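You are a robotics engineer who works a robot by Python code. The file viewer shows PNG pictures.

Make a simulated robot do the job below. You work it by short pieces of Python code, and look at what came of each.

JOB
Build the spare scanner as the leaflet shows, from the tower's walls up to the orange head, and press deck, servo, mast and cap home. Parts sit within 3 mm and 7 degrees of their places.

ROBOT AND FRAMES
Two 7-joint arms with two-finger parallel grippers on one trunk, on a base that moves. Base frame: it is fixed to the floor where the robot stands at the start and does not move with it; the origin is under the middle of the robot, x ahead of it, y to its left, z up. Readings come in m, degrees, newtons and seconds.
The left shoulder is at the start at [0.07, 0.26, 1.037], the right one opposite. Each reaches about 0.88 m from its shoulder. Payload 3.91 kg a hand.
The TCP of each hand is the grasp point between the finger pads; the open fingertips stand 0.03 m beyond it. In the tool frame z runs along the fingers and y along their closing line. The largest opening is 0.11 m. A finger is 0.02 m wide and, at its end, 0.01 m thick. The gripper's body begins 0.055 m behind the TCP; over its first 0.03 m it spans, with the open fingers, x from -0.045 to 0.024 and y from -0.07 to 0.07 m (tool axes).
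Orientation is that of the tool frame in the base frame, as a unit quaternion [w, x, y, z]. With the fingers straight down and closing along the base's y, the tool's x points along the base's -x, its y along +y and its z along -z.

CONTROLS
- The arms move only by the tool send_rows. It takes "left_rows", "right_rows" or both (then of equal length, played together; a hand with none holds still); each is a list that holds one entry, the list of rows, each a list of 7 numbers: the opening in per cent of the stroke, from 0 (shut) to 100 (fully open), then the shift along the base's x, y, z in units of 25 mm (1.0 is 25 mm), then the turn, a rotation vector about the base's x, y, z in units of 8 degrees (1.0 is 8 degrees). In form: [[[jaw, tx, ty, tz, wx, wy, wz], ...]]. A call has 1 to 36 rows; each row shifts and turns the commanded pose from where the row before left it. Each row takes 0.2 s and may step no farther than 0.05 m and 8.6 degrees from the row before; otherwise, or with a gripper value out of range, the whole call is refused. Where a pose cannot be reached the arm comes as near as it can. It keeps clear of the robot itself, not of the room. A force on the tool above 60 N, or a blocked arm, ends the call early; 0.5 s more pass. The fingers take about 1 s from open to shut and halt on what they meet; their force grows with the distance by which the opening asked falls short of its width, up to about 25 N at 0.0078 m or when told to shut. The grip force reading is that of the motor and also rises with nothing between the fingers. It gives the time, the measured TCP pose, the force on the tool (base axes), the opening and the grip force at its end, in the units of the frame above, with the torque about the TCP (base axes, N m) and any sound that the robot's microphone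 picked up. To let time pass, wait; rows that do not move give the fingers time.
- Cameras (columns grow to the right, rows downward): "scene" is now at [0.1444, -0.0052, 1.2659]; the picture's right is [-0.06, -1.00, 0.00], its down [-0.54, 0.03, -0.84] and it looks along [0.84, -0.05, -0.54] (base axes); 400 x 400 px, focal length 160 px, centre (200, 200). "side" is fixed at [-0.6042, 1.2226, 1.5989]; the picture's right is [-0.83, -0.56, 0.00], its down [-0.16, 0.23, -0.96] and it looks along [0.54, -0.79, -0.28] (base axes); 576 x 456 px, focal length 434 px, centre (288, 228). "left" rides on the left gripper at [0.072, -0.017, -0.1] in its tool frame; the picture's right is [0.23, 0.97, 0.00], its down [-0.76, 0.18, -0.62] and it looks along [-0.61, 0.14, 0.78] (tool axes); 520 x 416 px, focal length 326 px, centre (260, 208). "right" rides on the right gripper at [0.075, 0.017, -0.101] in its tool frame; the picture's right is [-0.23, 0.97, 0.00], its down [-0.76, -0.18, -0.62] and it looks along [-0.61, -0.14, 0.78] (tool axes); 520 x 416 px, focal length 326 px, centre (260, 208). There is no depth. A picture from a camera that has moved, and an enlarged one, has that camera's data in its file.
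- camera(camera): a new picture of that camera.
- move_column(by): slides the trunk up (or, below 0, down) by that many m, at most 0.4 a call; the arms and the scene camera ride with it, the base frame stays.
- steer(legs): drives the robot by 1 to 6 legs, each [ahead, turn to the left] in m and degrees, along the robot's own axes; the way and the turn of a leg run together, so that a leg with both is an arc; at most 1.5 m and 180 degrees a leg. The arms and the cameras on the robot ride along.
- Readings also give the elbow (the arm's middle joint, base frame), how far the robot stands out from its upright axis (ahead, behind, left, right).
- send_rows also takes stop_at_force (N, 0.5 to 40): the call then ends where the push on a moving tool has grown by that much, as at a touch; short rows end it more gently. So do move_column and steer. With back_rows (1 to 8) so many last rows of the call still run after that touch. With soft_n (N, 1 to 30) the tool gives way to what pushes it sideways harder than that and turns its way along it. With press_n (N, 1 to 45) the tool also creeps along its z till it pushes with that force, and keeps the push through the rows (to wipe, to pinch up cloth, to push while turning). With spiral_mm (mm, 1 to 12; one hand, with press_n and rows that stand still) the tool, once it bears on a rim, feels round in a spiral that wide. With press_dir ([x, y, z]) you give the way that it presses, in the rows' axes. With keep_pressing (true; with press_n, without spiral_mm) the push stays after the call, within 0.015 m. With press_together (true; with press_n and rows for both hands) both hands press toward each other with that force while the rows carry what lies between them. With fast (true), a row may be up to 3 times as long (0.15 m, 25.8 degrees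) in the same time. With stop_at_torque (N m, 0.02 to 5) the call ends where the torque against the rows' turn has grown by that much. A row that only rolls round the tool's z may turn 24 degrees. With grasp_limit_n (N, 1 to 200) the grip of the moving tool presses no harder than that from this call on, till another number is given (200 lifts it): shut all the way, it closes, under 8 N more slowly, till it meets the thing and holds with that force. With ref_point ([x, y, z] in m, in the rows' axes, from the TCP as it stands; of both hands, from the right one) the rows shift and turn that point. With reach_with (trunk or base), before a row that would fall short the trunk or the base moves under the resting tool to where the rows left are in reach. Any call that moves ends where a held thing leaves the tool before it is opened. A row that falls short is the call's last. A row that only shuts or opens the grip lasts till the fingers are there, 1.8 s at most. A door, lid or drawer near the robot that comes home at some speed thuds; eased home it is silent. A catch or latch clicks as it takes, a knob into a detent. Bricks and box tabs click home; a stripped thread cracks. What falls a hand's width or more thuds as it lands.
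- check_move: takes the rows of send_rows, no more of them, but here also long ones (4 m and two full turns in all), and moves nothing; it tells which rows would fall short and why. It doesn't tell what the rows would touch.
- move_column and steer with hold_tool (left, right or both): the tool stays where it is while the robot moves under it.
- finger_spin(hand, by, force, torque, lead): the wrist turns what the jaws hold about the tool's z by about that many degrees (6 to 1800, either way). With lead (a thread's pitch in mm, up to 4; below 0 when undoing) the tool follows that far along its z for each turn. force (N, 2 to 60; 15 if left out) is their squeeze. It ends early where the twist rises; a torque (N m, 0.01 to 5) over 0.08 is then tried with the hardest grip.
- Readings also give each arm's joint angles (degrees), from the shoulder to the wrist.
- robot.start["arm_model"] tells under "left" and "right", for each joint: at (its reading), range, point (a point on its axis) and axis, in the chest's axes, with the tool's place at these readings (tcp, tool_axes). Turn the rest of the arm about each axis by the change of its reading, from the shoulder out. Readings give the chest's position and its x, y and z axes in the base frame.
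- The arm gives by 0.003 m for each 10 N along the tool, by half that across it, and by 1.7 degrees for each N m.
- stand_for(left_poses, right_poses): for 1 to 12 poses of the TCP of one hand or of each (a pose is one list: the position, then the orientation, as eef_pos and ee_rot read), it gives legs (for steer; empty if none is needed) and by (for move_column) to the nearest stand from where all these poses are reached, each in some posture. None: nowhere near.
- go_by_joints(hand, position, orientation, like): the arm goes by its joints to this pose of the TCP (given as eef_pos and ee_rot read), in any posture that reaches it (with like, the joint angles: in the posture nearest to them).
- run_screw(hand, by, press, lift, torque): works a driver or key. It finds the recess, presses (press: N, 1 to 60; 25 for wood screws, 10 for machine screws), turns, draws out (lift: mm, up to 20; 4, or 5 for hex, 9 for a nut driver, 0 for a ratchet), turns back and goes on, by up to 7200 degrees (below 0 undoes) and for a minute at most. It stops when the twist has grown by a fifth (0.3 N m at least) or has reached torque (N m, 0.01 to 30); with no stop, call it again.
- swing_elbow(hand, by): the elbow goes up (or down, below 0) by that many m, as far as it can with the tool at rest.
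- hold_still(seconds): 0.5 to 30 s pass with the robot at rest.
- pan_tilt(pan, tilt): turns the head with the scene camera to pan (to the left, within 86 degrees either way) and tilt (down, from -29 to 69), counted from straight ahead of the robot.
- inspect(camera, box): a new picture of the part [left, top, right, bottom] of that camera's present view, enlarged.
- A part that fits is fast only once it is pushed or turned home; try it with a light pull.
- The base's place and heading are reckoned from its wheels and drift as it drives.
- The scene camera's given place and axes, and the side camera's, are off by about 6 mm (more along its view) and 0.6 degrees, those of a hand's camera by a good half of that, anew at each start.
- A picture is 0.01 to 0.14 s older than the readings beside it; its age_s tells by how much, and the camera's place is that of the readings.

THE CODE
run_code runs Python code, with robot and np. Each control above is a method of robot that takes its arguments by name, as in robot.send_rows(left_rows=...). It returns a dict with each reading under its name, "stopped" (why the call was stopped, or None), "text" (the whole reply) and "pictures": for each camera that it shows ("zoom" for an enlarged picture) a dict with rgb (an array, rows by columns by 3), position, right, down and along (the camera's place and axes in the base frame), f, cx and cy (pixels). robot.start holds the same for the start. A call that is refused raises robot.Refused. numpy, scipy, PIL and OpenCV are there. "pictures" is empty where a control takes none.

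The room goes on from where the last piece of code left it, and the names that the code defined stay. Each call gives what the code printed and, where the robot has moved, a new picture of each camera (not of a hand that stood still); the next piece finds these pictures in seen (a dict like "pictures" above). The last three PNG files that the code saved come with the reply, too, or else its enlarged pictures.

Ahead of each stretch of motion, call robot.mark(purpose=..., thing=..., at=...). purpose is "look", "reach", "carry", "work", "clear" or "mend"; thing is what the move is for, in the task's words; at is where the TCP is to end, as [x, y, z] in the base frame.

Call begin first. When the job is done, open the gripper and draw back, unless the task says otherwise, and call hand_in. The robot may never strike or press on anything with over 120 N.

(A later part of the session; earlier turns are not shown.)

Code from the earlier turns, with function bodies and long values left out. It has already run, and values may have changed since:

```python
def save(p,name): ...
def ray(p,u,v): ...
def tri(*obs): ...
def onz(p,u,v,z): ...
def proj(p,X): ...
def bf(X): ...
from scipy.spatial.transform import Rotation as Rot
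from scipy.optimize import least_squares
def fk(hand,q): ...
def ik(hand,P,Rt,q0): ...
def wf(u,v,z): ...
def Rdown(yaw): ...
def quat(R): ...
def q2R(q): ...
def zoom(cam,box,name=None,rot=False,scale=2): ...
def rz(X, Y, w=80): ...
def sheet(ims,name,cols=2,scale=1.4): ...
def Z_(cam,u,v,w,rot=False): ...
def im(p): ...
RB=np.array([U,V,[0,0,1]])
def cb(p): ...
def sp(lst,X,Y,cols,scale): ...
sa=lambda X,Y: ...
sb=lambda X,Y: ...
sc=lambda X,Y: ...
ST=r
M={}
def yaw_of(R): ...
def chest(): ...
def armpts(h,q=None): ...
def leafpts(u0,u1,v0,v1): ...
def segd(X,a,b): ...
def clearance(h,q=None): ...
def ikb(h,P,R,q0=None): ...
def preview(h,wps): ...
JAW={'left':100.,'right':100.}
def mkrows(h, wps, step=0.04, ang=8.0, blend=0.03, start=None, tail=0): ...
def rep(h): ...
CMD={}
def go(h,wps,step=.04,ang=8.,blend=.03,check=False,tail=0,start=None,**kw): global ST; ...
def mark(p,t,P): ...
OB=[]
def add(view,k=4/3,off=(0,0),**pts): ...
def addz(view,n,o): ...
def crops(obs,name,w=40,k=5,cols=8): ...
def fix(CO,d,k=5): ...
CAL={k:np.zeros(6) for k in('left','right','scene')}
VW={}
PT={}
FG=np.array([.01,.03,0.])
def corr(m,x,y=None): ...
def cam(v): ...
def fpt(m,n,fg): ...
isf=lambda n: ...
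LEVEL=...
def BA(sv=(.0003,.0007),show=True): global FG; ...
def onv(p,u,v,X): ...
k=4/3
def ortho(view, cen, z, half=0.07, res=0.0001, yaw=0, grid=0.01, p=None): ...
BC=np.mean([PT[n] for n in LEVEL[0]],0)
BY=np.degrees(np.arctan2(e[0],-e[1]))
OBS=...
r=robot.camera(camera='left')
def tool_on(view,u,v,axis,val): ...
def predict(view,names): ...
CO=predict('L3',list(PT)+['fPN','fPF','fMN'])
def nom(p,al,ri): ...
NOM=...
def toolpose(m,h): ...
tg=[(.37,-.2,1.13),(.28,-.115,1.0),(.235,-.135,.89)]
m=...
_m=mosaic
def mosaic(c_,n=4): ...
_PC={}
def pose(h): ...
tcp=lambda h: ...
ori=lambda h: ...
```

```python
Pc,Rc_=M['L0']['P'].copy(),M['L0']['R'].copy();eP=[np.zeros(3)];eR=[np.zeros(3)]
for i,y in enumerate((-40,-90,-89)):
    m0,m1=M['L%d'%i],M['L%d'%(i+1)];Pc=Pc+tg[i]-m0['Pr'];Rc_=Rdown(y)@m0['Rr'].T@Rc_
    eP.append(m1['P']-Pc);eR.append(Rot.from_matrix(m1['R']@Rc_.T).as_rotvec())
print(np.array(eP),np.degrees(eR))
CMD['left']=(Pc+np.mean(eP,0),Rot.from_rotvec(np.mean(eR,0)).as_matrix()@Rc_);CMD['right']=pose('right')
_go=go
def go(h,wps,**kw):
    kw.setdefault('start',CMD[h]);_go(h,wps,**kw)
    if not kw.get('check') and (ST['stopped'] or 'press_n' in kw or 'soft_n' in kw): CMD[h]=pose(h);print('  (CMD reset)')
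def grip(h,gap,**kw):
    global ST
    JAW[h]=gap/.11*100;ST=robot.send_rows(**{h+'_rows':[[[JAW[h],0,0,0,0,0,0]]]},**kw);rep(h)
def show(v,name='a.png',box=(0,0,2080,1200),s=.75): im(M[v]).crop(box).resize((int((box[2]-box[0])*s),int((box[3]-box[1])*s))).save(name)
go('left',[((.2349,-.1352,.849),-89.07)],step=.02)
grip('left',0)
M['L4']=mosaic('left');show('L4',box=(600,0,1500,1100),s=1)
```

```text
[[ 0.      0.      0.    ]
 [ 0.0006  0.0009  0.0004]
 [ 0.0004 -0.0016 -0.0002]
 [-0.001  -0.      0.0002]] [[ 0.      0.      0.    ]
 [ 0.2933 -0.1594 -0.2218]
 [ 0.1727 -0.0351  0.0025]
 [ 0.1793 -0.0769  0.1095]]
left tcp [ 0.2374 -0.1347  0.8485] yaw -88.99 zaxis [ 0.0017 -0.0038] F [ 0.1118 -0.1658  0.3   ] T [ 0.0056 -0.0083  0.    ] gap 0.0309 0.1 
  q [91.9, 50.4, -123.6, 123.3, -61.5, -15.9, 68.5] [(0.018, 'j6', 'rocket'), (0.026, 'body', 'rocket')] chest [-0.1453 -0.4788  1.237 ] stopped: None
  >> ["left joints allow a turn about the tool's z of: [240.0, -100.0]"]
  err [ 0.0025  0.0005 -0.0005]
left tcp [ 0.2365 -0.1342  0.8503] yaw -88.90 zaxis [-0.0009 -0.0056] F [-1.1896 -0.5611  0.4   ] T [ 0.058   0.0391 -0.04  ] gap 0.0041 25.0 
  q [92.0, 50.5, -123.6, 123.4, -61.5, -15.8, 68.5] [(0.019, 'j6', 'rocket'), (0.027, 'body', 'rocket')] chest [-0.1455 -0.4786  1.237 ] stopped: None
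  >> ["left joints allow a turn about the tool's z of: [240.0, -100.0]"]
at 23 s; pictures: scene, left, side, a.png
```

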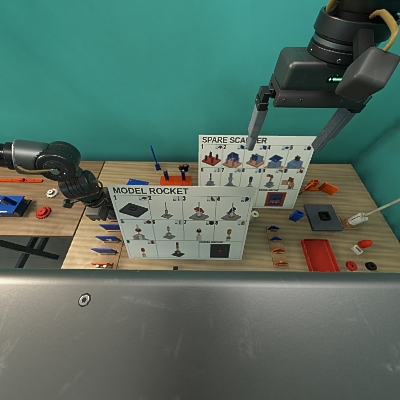

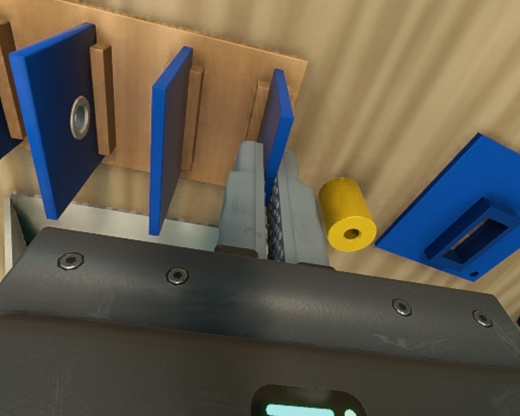

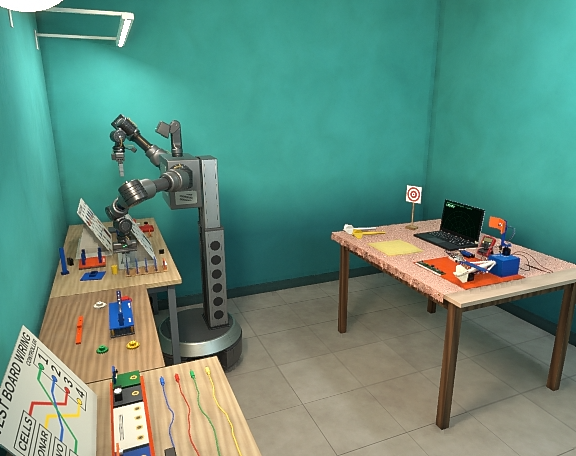

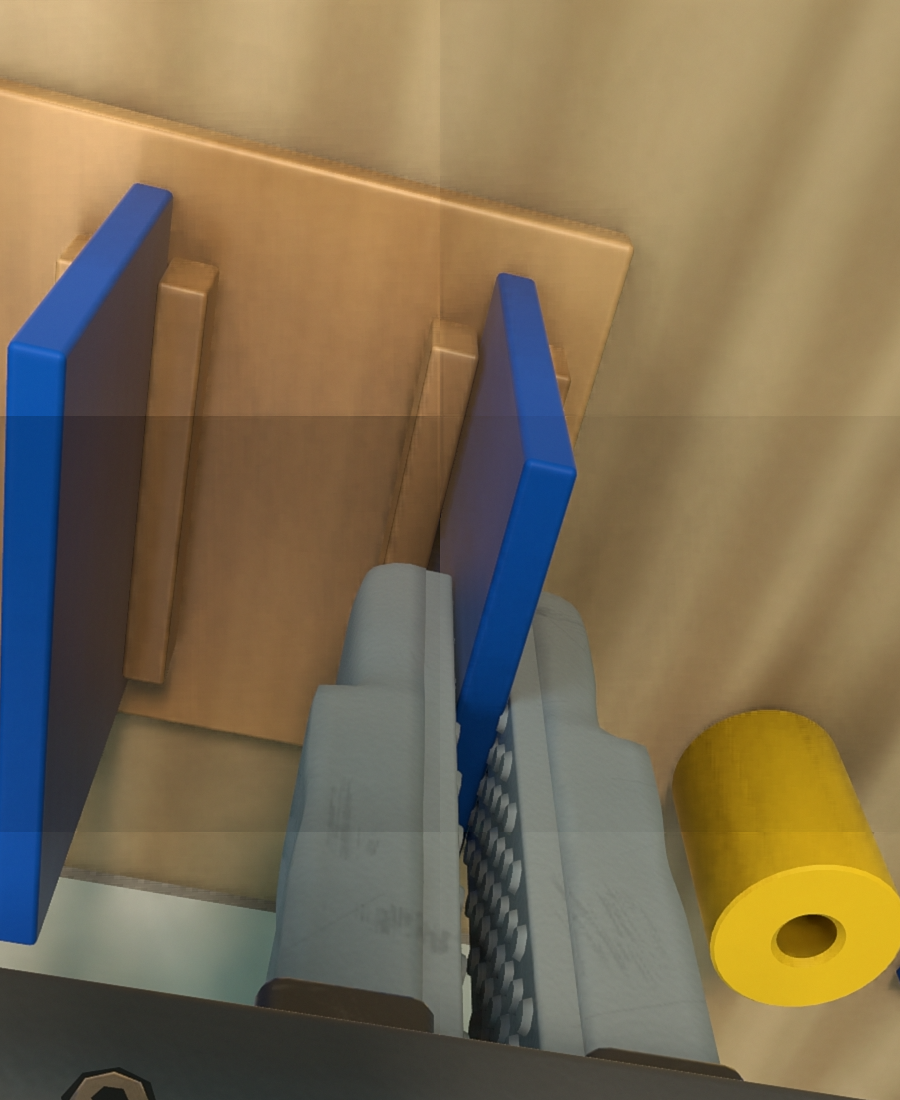

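```python
m=M['L4'];print(m['P'],m['Pr'],armpts('left')[0])
for v in['L0','L1','L2','L3']: print(M[v]['Pr']-M[v]['P'])
CO=predict('L4',[n for n in PT if n not in('W1L','baseFR')]);crops(CO,'b.png',w=60,k=5,cols=5)
print('top near',tool_on('L4',600+551,466,0,.0352),'bottom near',tool_on('L4',600+516,275,0,.0352))
print('top near',tool_on('L4',600+551,466,1,0),'bottom near',tool_on('L4',600+516,275,1,0))
print(m['R'].T@(PT['W1L']-m['P']))
```

```text
[ 0.2365 -0.1342  0.8503] [ 0.2348 -0.1338  0.8506] [ 0.2351 -0.136   0.8503]
[ 0.0009  0.0009 -0.    ]
[-0.0004 -0.0002 -0.0011]
[-0.0002  0.0002  0.0009]
[ 0.0006 -0.0015 -0.0004]
top near [ 0.0352 -0.0002  0.0038] bottom near [ 0.0352 -0.0002  0.0639]
top near [0.0347 0.     0.005 ] bottom near [0.0347 0.     0.0658]
[ 0.0346 -0.0015  0.0066]
at 23 s; pictures: b.png
```

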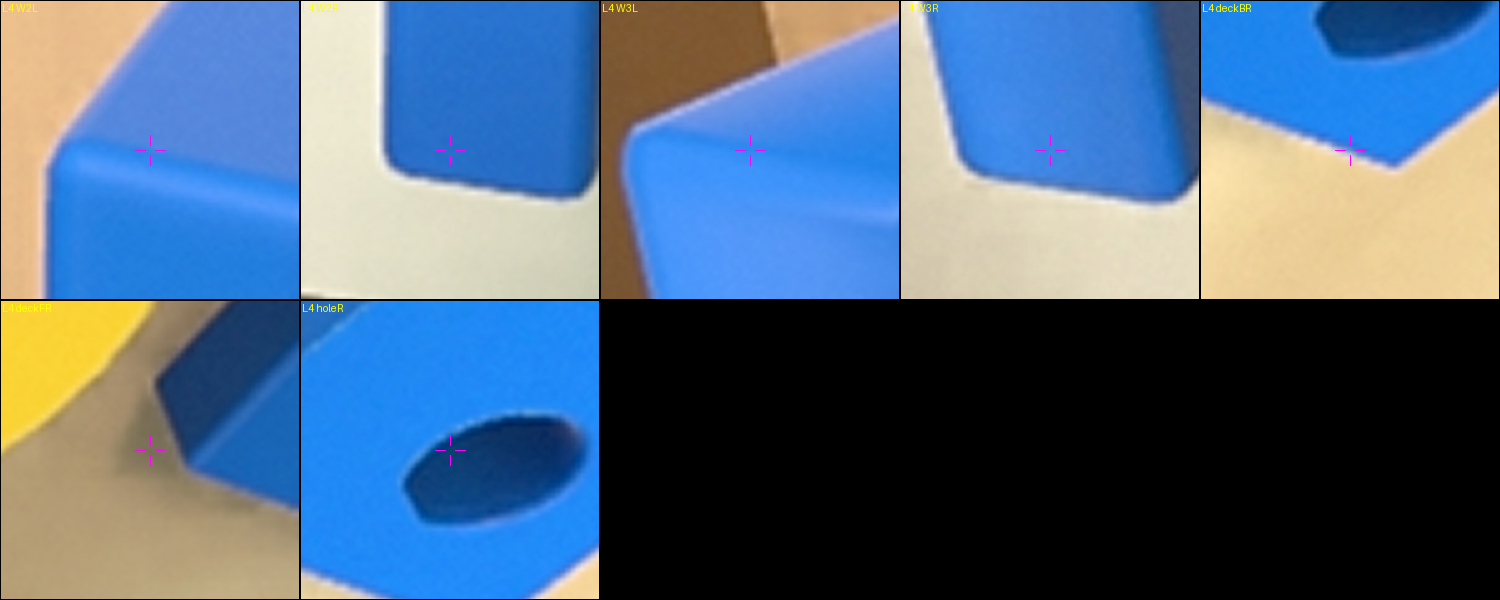

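```python
fix(CO,{0:(35,15),1:(38,38),2:(35,12),3:(30,42),4:(44,19),5:(35,20),6:(44,18)})
def avgpose(a_,b_): return (a_[0]+b_[0])/2,Rot.from_matrix(np.array([a_[1],b_[1]])).mean().as_matrix()
def camat(m,P,R,x):
    h=m['cam'];q=dict(m);q['position']=P+R@NOM[h][0];q['right'],q['down'],q['along']=(R@NOM[h][1]).T;return _corr(q,x)
_corr=corr
def tp(v,y=None):
    m=M[v] if isinstance(v,str) else v
    if y is None: y=VW.get(v,np.zeros(6)) if isinstance(v,str) else np.zeros(6)
    return m['P']+y[:3],Rot.from_rotvec(y[3:]).as_matrix()@m['R']
def corr(m,x,y=None):
    if m['cam'] not in NOM: return _corr(m,x,y)
    return camat(m,*tp(m,y),x)
for v,m in M.items():
    if m['cam'] in NOM: m['Pc'],m['Rc']=m['P'],m['R'];m['P'],m['R']=avgpose((m['Pc'],m['Rc']),(m['Pr'],m['Rr']))
def mosaic(c_,n=4):
    q=_m(c_,n)
    if c_ in NOM:
        q['Pr'],q['Rr']=q['P'],q['R'];q['Pc'],q['Rc']=toolpose(q,c_);q['P'],q['R']=avgpose((q['Pc'],q['Rc']),(q['Pr'],q['Rr']));q['cmd']=CMD[c_];q['fk']=armpts(c_)[:2]
    return q
def pose(h):
    if _PC.get(h,(None,))[0] is not ST: _PC[h]=(ST,avgpose(toolpose(cb(robot.camera(camera=h)['pictures'][h]),h),(bf(ST[h+'_eef_pos']),RB@q2R(ST[h+'_ee_rot']))))
    return _PC[h][1]
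def tcam(v): return camat(M[v],np.zeros(3),np.eye(3),CAL[M[v]['cam']])
def tool_on(view,u,v,axis,val):
    o,d=ray(tcam(view),u,v);return o+d*(val-o[axis])/d[axis]
DIST=[('baseBL','baseBR',.15),('baseFL','baseFR',.15),('baseFL','baseBL',.13),('baseFR','baseBR',.13),('pinL','pinR',.084),('holeL','holeR',.084)]
def BA(sv=(.0005,.002),show=True):
    global FG
    names=sorted({o[1] for o in OB if not isf(o[1]) and sum(p[1]==o[1] for p in OB)>1});obs=[o for o in OB if o[1] in names or isf(o[1])]
    views=sorted({o[0] for o in obs});cams=list(CAL)
    for n in names:
        if n not in PT: PT[n]=tri(*[(cam(o[0]),o[2],o[3]) for o in obs if o[1]==n])[0]
    x0=np.concatenate([CAL[k] for k in cams]+[VW.get(v,np.zeros(6)) for v in views]+[FG]+[PT[n] for n in names])
    nc,nv=6*len(cams),6*len(views)
    def un(x): return dict(zip(cams,x[:nc].reshape(-1,6))),dict(zip(views,x[nc:nc+nv].reshape(-1,6))),x[nc+nv:nc+nv+3],dict(zip(names,x[nc+nv+3:].reshape(-1,3)))
    def f(x):
        C,W,fg,Pt=un(x);cs={v:corr(M[v],C[M[v]['cam']],W[v]) for v in views};r=[]
        for v,n,u,w in obs:
            if isf(n): P,R=tp(M[v],W[v]);X=fpt(dict(P=P,R=R,gap=M[v]['gap']),n,fg)
            else: X=Pt[n]
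            r.append((proj(cs[v],X)-(u,w))/(2. if isf(n) else 1.))
        for k in cams: s=1 if k=='scene' else .7;r.append(C[k]/(s*np.r_[.005,.005,.009,[.009]*3]))
        for v in views: r.append(W[v]/np.r_[[sv[0]]*3,[sv[1]]*3])
        r.append((fg-[.01,.03,0])/[.001,.0005,.001])
        for g in LEVEL:
            z=np.array([Pt[n][2] for n in g if n in Pt]);r.append((z-z.mean())/.0002)
        r.append([(np.linalg.norm(Pt[p]-Pt[q])-d)/.0002 for p,q,d in DIST])
        return np.concatenate(r)
    s=least_squares(f,x0,x_scale=.001,loss='soft_l1',f_scale=2)
    C,W,FG,Pt=un(s.x);CAL.update(C);VW.update(W);PT.update(Pt)
    sd=np.sqrt(np.diag(np.linalg.inv(s.jac.T@s.jac)));Cs,_,_,Ps=un(sd)
    res=s.fun[:2*len(obs)].reshape(-1,2);print('rms',np.sqrt((res**2).mean()),'fg',FG,[(o[0],o[1],np.round(e,1)) for o,e in zip(obs,res) if np.linalg.norm(e)>2])
    for k in cams: print(k,C[k][:3]*1000,np.degrees(C[k][3:]),'sd',np.round(Cs[k][:3]*1000,1))
    if show:
        for n in (names if show is True else show): print(n,Pt[n],np.round(Ps[n]*1000,1))
VW.clear();BA(show=['baseBL','baseBR','baseFL','baseFR','pinL','W2L','W2R','W1L','holeL'])
for v in['L0','L1','L2','L3','L4']:
    P,R=tp(v);m=M[v];print(v,P,'read',(m['Pr']-P)*1e3,'cam',(m['Pc']-P)*1e3,np.degrees(Rot.from_matrix(m['Rr']@R.T).as_rotvec()),np.degrees(Rot.from_matrix(m['Rc']@R.T).as_rotvec()))
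print(CMD['left'][0],yaw_of(R),R[:,2])
print('top near',tool_on('L4',600+551,466,0,.0352),'bottom near',tool_on('L4',600+516,275,0,.0352),R.T@(PT['W1L']-P))
```

```text
rms 0.6183575159958655 fg [0.0098 0.0301 0.0007] [('S0', 'W3R', array([-2.4,  0.2])), ('S0', 'W4R', array([-3.8, -0.3])), ('L1', 'deckFR', array([0.2, 2.5])), ('L2', 'deckFR', array([-1.9, -0.8])), ('R0', 'fPF', array([-0.6, -2.3]))]
left [-2.5086 -0.0371 -9.759 ] [0.4078 0.0578 0.4505] sd [0.3 0.4 0.8]
right [ 4.5229  4.7633 -0.6575] [ 0.1843  0.0437 -0.0656] sd [0.5 0.6 0.7]
scene [5.1041 1.379  9.5156] [ 0.154   0.0195 -0.5727] sd [1.9 2.7 1.1]
baseBL [ 0.4699 -0.2802  0.7944] [0.6 0.6 1. ]
baseBR [ 0.4735 -0.4301  0.7944] [0.8 0.7 1. ]
baseFL [ 0.34   -0.2831  0.7944] [0.6 0.6 1. ]
baseFR [ 0.3436 -0.433   0.7944] [0.8 0.7 1. ]
pinL [ 0.4479 -0.314   0.8641] [0.6 0.6 1.2]
W2L [ 0.1894 -0.1003  0.8447] [0.4 0.5 1. ]
W2R [ 0.1907 -0.1709  0.8448] [0.4 0.6 1. ]
W1L [ 0.2342 -0.0997  0.8447] [0.3 0.5 1. ]
holeL [ 0.4472 -0.132   0.7843] [0.5 0.6 1. ]
L0 [ 0.4397 -0.2347  1.2696] read [0.4215 0.615  0.0799] cam [-0.4507 -0.2991  0.0843] [ 0.0404  0.0833 -0.0356] [-0.035  -0.0274  0.1021]
L1 [ 0.3697 -0.2     1.1298] read [-0.3561 -0.1825 -0.4974] cam [0.0557 0.0102 0.6312] [ 0.0162  0.0183 -0.0103] [ 0.0265 -0.0049 -0.0793]
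L2 [ 0.2802 -0.117   1.001 ] read [-0.1582 -0.0589  0.3564] cam [ 0.0321 -0.2786 -0.5421] [-0.0789  0.0671 -0.0317] [ 0.117   0.0076 -0.0495]
L3 [ 0.2341 -0.134   0.8896] read [ 0.3624 -1.1932 -0.467 ] cam [-0.2669  0.2962 -0.0897] [0.0202 0.0457 0.0479] [-0.0297 -0.0146 -0.0904]
L4 [ 0.2356 -0.1346  0.8499] read [-0.8447  0.7593  0.6718] cam [0.884  0.3272 0.3596] [-0.0927 -0.0496 -0.029 ] [-0.1597 -0.0377  0.0623]
[ 0.2349 -0.1352  0.849 ] -88.96322355080487 [-0.0016 -0.0028 -1.    ]
top near [ 0.0352 -0.0002  0.0037] bottom near [ 0.0352 -0.0002  0.064 ] [ 0.0349 -0.0007  0.0051]
at 23 s; pictures: none, as the robot has not moved
```

```python
def setbase():
    global BC,BY
    BC=np.mean([PT[n] for n in LEVEL[0]],0)
    e=(PT['baseBR']-PT['baseBL'])+(PT['baseFR']-PT['baseFL']);e2=(PT['baseBR']-PT['baseFR'])+(PT['baseBL']-PT['baseFL'])
    BY=(np.degrees(np.arctan2(e[0],-e[1]))+np.degrees(np.arctan2(e2[1],e2[0])))/2;print(BC,BY)
setbase()
def Rz(y): return Rot.from_euler('z',y,degrees=True).as_matrix()
def B_(x,y,z): return BC+Rz(BY)@np.array([x,y,z])
CMD['left']=(CMD['left'][0]+[.0003,.0003,.0004],CMD['left'][1])
wp=[((.235,-.134,.93),-89),((.37,-.15,.96),-100),((.407,-.30,.96),-150),(B_(0,-.04,.155),BY-180),(B_(0,-.04,.139),BY-180)]
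preview('left',wp);go('left',wp,check=True)
mark('carry','first plain wall, right side',B_(0,-.04,.065))
go('left',wp,step=.035,blend=.02)
M['L5']=mosaic('left');show('L5')
```

```text
[ 0.4068 -0.3566  0.7944] 1.3239341776743967
[ 0.235 -0.134  0.93 ] -89 0.0 [ 104   53 -121  131  -69   -6   75] [(0.028, 'body', 'rocket'), (0.037, 'flange', 'rocket')]
[ 0.37 -0.15  0.96] -100 0.0 [ 106   40 -120  103  -68    8   50] [(0.061, 'body', 'rocket'), (0.105, 'flange', 'rocket')]
[ 0.407 -0.3    0.96 ] -150 0.0 [ 106   17 -122   93  -62   14   14] [(0.082, 'body', 'scanner'), (0.094, 'body', 'rocket')]
[ 0.408 -0.397  0.949] -178.6760658223256 0.0 [ 105    3 -124   86  -58   18   -7] [(0.011, 'body', 'scanner'), (0.042, 'flange', 'scanner')]
[ 0.408 -0.397  0.933] -178.6760658223256 0.0 [ 104    3 -124   85  -57   16   -7] [(0.004, 'body', 'scanner'), (0.038, 'flange', 'scanner')]
17 every row is in reach
left tcp [ 0.408  -0.3962  0.9342] yaw -178.64 zaxis [ 0.0003 -0.0021] F [ 0.0868 -0.6652  0.6   ] T [-0.0247 -0.0528  0.01  ] gap 0.0041 24.9 
  q [102.5, 3.7, -122.2, 84.7, -59.6, 15.2, -8.1] [(0.005, 'body', 'scanner'), (0.037, 'flange', 'scanner')] chest [-0.1453 -0.4786  1.2377] stopped: None
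  >> ["left joints allow a turn about the tool's z of: [170.0, -190.0]"]
  err [0.0003 0.0003 0.0008]
at 27 s; pictures: scene, left, side, a.png
```

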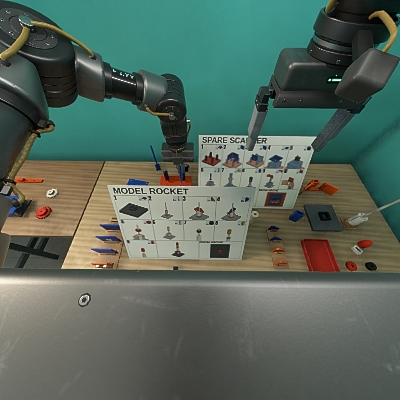

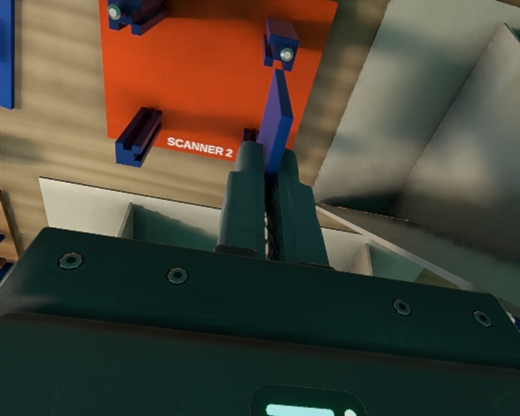

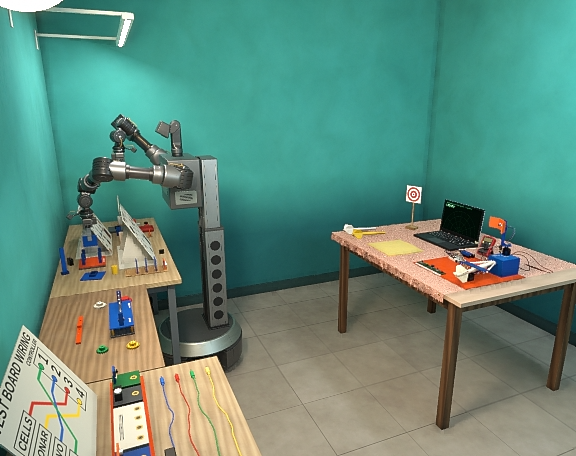

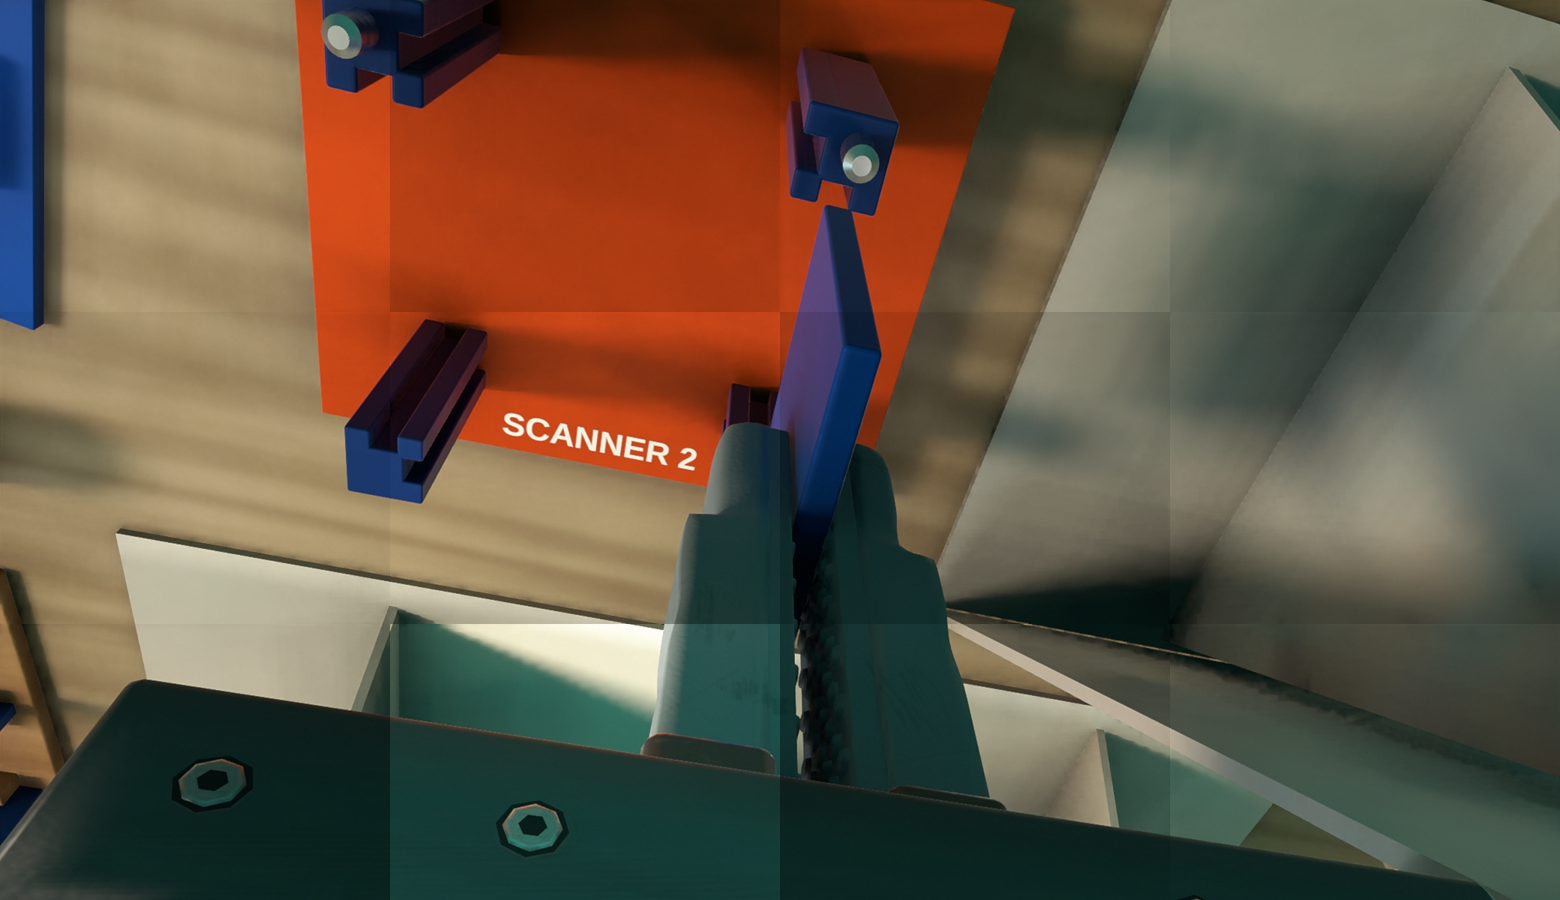

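```python
add('L5',pinL=(338,37.5),pinR=(861.5,165),baseBR=(1015,9),baseFL=(322,413),deckFR=(33,329))
CO=[o for o in OB if o[0]=='L5'];crops(CO,'b.png',w=60,k=5,cols=5)
BA(show=['baseBL','baseBR','baseFL','baseFR','pinL','pinR']);setbase()
def inB(X): return Rz(BY).T@(np.array(X)-BC)
P,R=tp('L5');print(P,yaw_of(R),R[:,2],CMD['left'][0])
print(inB(PT['pinL']),inB(PT['pinR']))
print(tool_on('L5',838*k,207*k,0,.035),tool_on('L5',863*k,349*k,0,.035))
for x in(.035,-.0356): print(inB(P+R@[x,-.0001,.065]))
sheet([ortho('L5',BC,BC[2]+.06,.06,.00015,BY)],'a.png',cols=1,scale=1)
```

```text
rms 0.6417253613534 fg [0.0098 0.0301 0.0007] [('S0', 'W3R', array([-2.5,  0.3])), ('S0', 'W4R', array([-4. , -0.1])), ('L1', 'deckFR', array([0.3, 3.1])), ('R0', 'fPF', array([-0.7, -2.1]))]
left [-2.3127 -0.0657 -9.7196] [ 0.4007 -0.0082  0.448 ] sd [0.3 0.4 0.7]
right [ 4.3869  4.6988 -0.7283] [ 0.1596  0.0912 -0.0799] sd [0.4 0.6 0.6]
scene [4.9766 0.8534 9.6874] [ 0.1297  0.0229 -0.5938] sd [1.9 2.6 1.1]
baseBL [ 0.4695 -0.2803  0.795 ] [0.4 0.5 0.9]
baseBR [ 0.473  -0.4303  0.7951] [0.5 0.5 0.9]
baseFL [ 0.3396 -0.2832  0.7951] [0.4 0.4 0.9]
baseFR [ 0.3432 -0.4331  0.7951] [0.5 0.4 0.9]
pinL [ 0.4474 -0.3139  0.8652] [0.4 0.4 0.8]
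pinR [ 0.4495 -0.3979  0.8652] [0.4 0.4 0.8]
[ 0.4063 -0.3567  0.7951] 1.3011755619952194
[ 0.408  -0.3962  0.9334] -178.61262172696556 [ 0.0006 -0.0013 -1.    ] [ 0.4077 -0.3966  0.9334]
[0.042  0.0419 0.0702] [ 0.0422 -0.0421  0.0701]
[0.035  0.     0.0644] [ 0.035  -0.0001  0.0044]
[ 0.0359 -0.0395  0.0734]
[-0.0347 -0.0396  0.0733]
at 27 s; pictures: b.png, a.png
```

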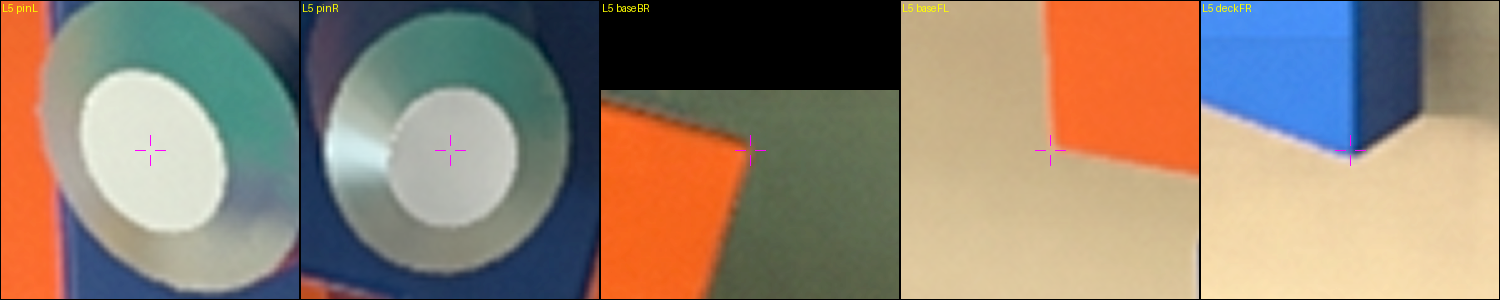

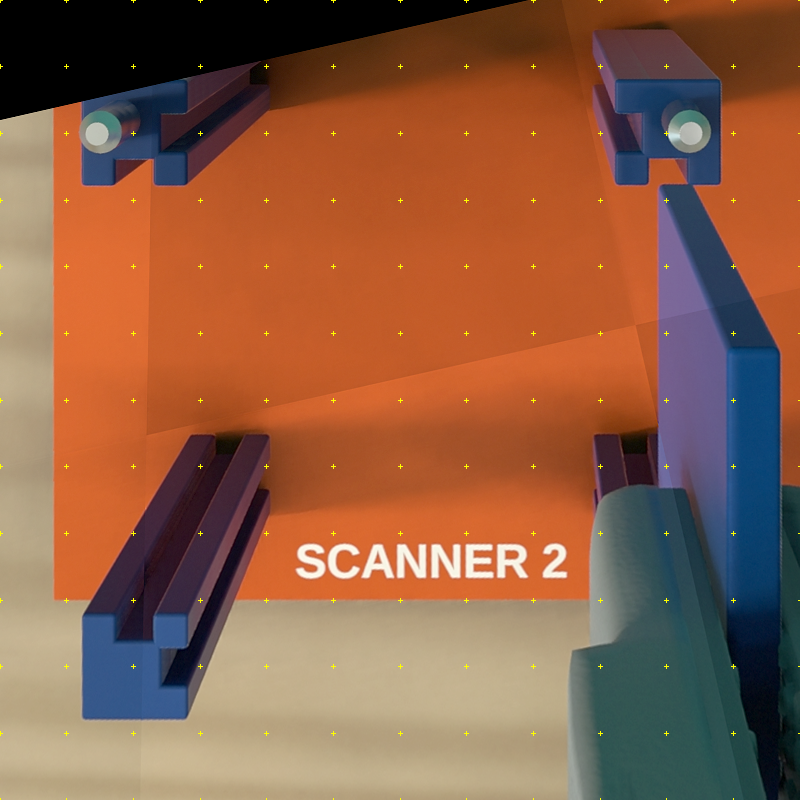

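```python
def clearance(h,q=None):
    p,R,pts=armpts(h,q);s=-1 if h=='left' else 1
    T=lambda *x:p+R@np.array(x)
    caps={'upper':(pts[1],pts[3],.06),'fore':(pts[3],pts[4],.05),'j5':(pts[4],pts[5],.05),'j6':(pts[5],pts[5],.06),'flange':(pts[5],T(0,0,-.1),.04),'cam':(T(.088,s*.02,-.118),T(.088,s*.02,-.118),.025)}
    out=[(round(float(segd(X,a_,b_)-r_),3),k,o) for k,(a_,b_,r_) in caps.items() for o,X in OBS.items()]
    for o,X in OBS.items():
        Y=(X-p)@R;d=np.maximum(np.maximum([-.045,-.058,-.1]-Y,Y-[.024,.058,-.055]),0);out.append((round(float(np.linalg.norm(d,axis=1).min()),3),'body',o))
    return sorted(out)[:2]
P0=CMD['left'][0]+Rz(BY)@[-.0006,-.0006,0]
go('left',[(P0+[0,0,-.008],),(P0+[0,0,-.076],)],step=.005,blend=0,stop_at_force=5)
print(inB(tcp('left')))
```

```text
left tcp [ 0.4061 -0.3974  0.9173] yaw -178.65 zaxis [ 0.0012 -0.0017] F [1.3573 0.3124 0.4   ] T [ 0.0112 -0.0166  0.04  ] gap 0.0041 24.8 
  q [100.7, 3.3, -122.7, 83.7, -59.1, 13.9, -8.4] [(0.011, 'body', 'scanner'), (0.036, 'flange', 'scanner')] chest [-0.1455 -0.4787  1.2376] stopped: stopped in row 6 (left hand): the force on the tool changed by as much as was asked; the commanded pose now lies on the row's line, as far along as the tool got
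  >> ["left joints allow a turn about the tool's z of: [170.0, -190.0]", "stopped in row 6 (left hand): the force on the tool changed by as much as was asked; the commanded pose now lies on the row's line, as far along as the tool got"]
  err [-0.001  -0.0002  0.0599]
  (CMD reset)
[-0.0011 -0.0407  0.1222]
at 29 s; pictures: scene, left, side
```

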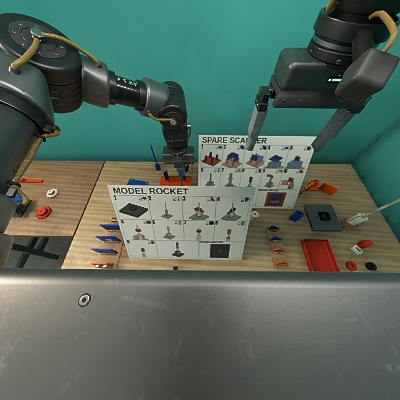

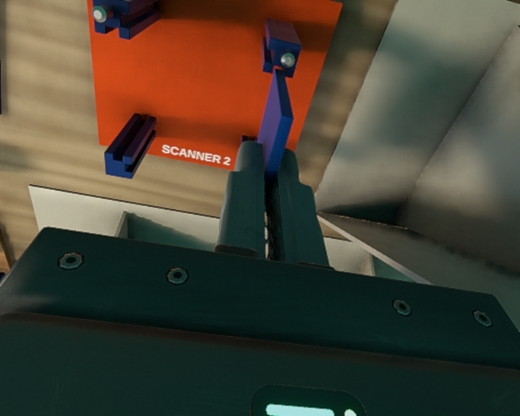

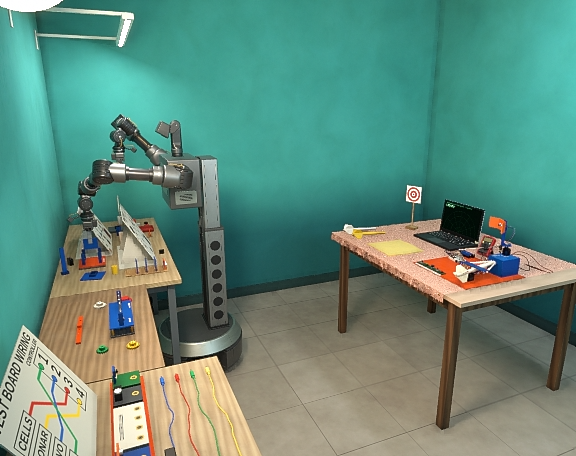

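```python
M['L6']=mosaic('left');show('L6')
zs=zoom('side',[76,238,112,266]);zc=zoom('scene',[165,155,205,195])
sheet([im(zs),im(zc)],'b.png',scale=1.3)
```

```text
at 29 s; pictures: a.png, b.png
```

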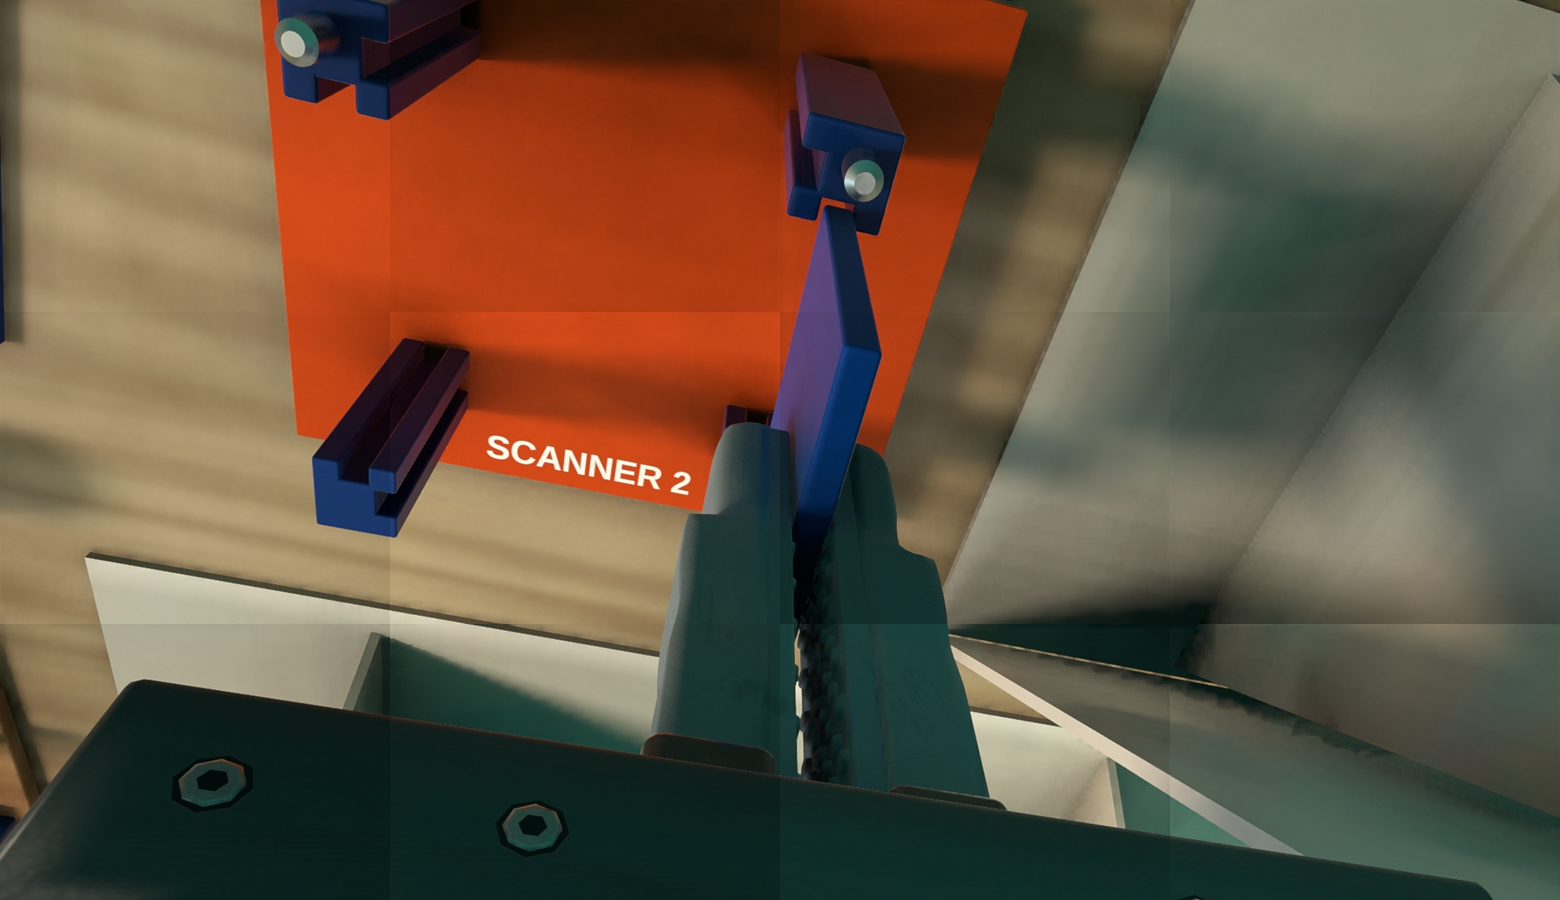

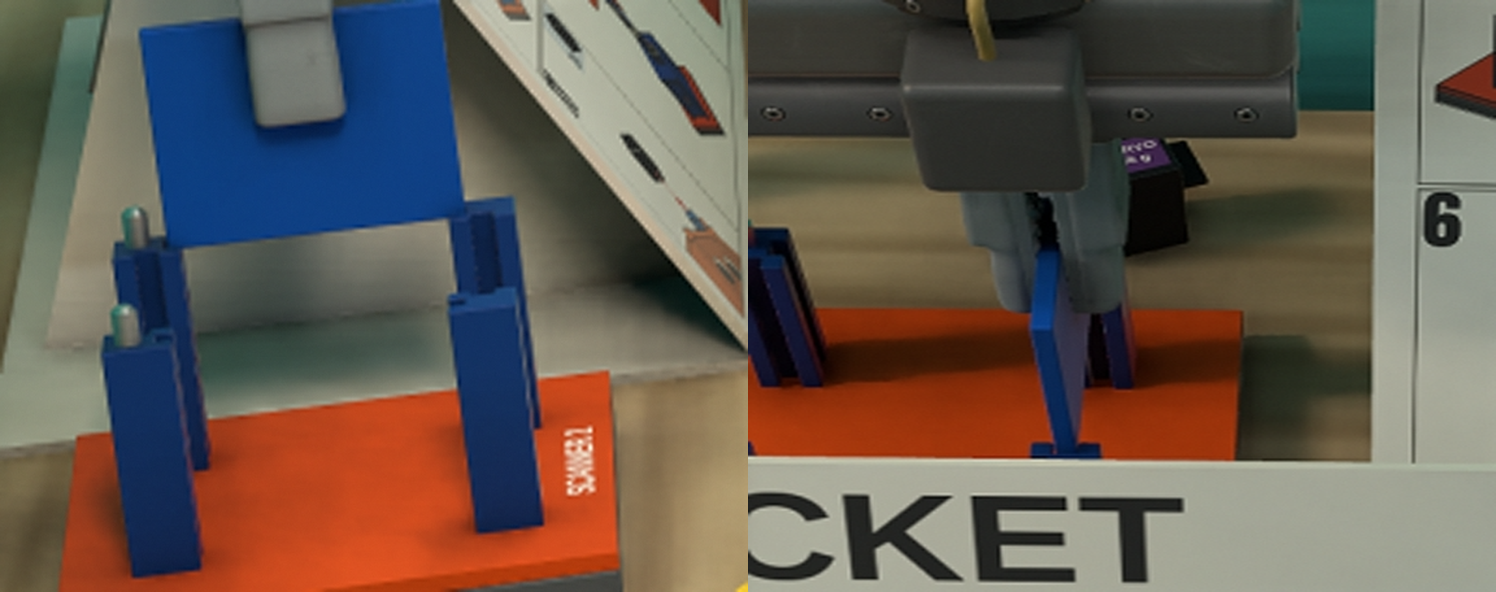

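```python
def pnp(v,sv=(.0005,.002)):
    obs=[o for o in OB if o[0]==v and o[1] in PT]
    def f(y):
        c_=corr(M[v],CAL[M[v]['cam']],y);return np.concatenate([proj(c_,PT[n])-(u,w) for _,n,u,w in obs]+[y/np.r_[[sv[0]]*3,[sv[1]]*3]])
    s=least_squares(f,np.zeros(6),x_scale=.001);VW[v]=s.x;P,R=tp(v)
    print('res',np.round(s.fun[:-6],1),'d',s.x[:3]*1e3,np.degrees(s.x[3:]));print('tcp',P,'inB',inB(P),'yaw %.2f'%yaw_of(R),'z',R[:2,2],'P-cmd',(P-M[v]['cmd'][0])*1e3,'fk',(M[v]['fk'][0]-P)*1e3);return P,R
add('L6',pinL=(292.5,44),pinR=(864.5,183.5),baseBR=(1027,12),baseFL=(297,435))
P,R=pnp('L6')
e=[inB(P+R@[x,-.0001,.065]) for x in(.035,-.0356)];print(e)
d=np.mean(e,0)-[0,-.0402,0];print(d)
```

```text
res [ 0.4  0.7 -0.4 -1.3  1.  -0.1 -1.3  0.6] d [0.9704 0.1288 0.4199] [0.0988 0.015  0.0337]
tcp [ 0.4071 -0.3973  0.9177] inB [-0.0001 -0.0406  0.1226] yaw -178.62 z [0.0009 0.    ] P-cmd [0.9704 0.1288 0.4199] fk [-0.6586 -1.4556  0.5034]
[array([ 0.0349, -0.0404,  0.0577]), array([-0.0357, -0.0405,  0.0576])]
[-0.0004 -0.0003  0.0576]
at 29 s; pictures: none, as the robot has not moved
```

```python
CMD['left']=(np.array([P0[0],P0[1],P[2]]),Rdown(-178.676))
P0=CMD['left'][0]+[.0004,.0003,0]
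go('left',[(P0+[0,0,-.004],),(P0+[0,0,-.0595],)],step=.005,blend=0,stop_at_force=8)
print(inB(tcp('left')))
```

```text
left tcp [ 0.4076 -0.3974  0.8591] yaw -178.60 zaxis [-0.0035 -0.0007] F [0.9679 0.5322 2.5   ] T [ 0.0301  0.0806 -0.01  ] gap 0.0041 25.1 
  q [94.1, 1.8, -125.2, 78.4, -56.2, 10.9, -11.1] [(0.01, 'body', 'scanner'), (0.024, 'j6', 'scanner')] chest [-0.1457 -0.4789  1.2378] stopped: None
  >> ["left joints allow a turn about the tool's z of: [170.0, -190.0]"]
  err [ 0.0001 -0.0005  0.0008]
[ 0.0004 -0.0407  0.064 ]
at 32 s; pictures: scene, left, side
```

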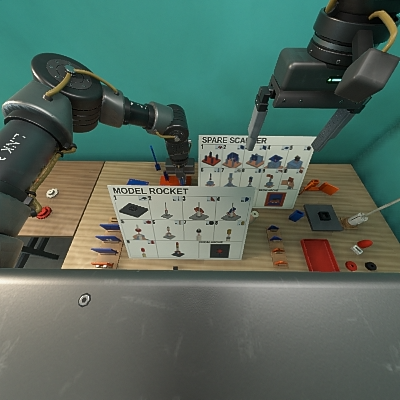

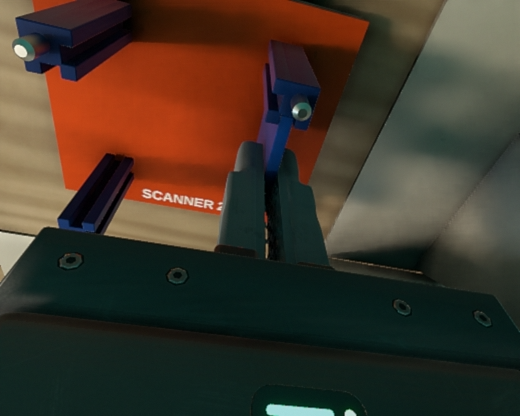

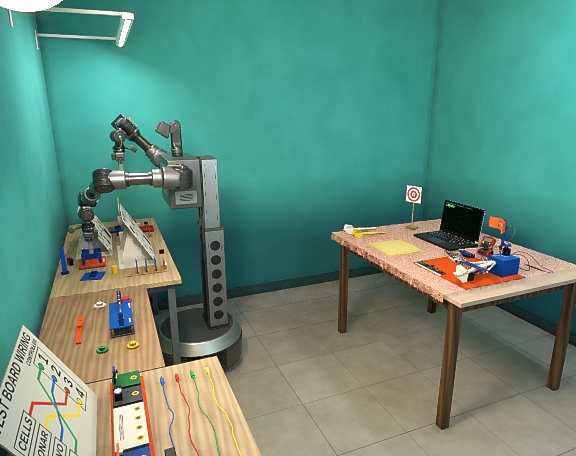

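```python
mark('clear','first plain wall',B_(0,-.04,.125))
grip('left',.022)
W2=(PT['W2L']+PT['W2R'])/2;print(W2)
mark('reach','second plain wall',W2+[0,0,.005])
go('left',[(B_(0,-.04,.125),None,.03),((.40,-.29,.93),-150),((.36,-.14,.93),-97),((W2[0],W2[1],.905),-89),(W2+[0,0,.03],-89)],step=.04,blend=.02)
go('left',[(W2+[0,0,.005],-89)],step=.0125)
grip('left',0)
M['L7']=mosaic('left');show('L7')
```

```text
left tcp [ 0.4088 -0.3969  0.8575] yaw -178.61 zaxis [-0.003  -0.0007] F [-0.1697  0.6093 -1.    ] T [-0.0027 -0.0139 -0.04  ] gap 0.0225 0.1 
  q [94.0, 1.8, -125.3, 78.2, -56.2, 10.8, -11.2] [(0.011, 'body', 'scanner'), (0.024, 'j6', 'scanner')] chest [-0.1452 -0.4788  1.2377] stopped: None
  >> ["left joints allow a turn about the tool's z of: [170.0, -190.0]"]
[ 0.1901 -0.1356  0.845 ]
left tcp [ 0.1879 -0.1348  0.874 ] yaw -89.00 zaxis [ 0.0033 -0.0053] F [ 0.0559 -0.0829  0.9   ] T [-0.0029  0.0222 -0.01  ] gap 0.0296 0.1 
  q [94.5, 53.8, -124.1, 135.2, -65.3, -19.2, 76.3] [(0.033, 'body', 'rocket'), (0.036, 'j6', 'rocket')] chest [-0.1455 -0.4788  1.2369] stopped: None
  >> ["left joints allow a turn about the tool's z of: [240.0, -90.0]"]
  err [-0.0022  0.0008 -0.001 ]
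left tcp [ 0.1889 -0.1366  0.8502] yaw -89.10 zaxis [ 0.0032 -0.0046] F [ 0.8638 -0.7442  0.    ] T [-0.0085  0.0305  0.    ] gap 0.0296 0.1 
  q [90.3, 53.1, -124.2, 131.9, -63.0, -21.9, 73.5] [(0.028, 'j6', 'rocket'), (0.032, 'body', 'rocket')] chest [-0.1454 -0.4786  1.2369] stopped: None
  >> ["left joints allow a turn about the tool's z of: [240.0, -90.0]"]
  err [-0.0012 -0.0009  0.0003]
left tcp [ 0.189  -0.1365  0.8501] yaw -89.09 zaxis [ 0.0032 -0.0046] F [ 0.3625 -0.3586  0.4   ] T [0.0083 0.0056 0.    ] gap 0.0042 24.5 
  q [90.3, 53.1, -124.2, 131.9, -63.0, -21.8, 73.4] [(0.028, 'j6', 'rocket'), (0.032, 'body', 'rocket')] chest [-0.1454 -0.4786  1.2369] stopped: None
  >> ["left joints allow a turn about the tool's z of: [240.0, -90.0]"]
at 38 s; pictures: scene, left, side, a.png
```

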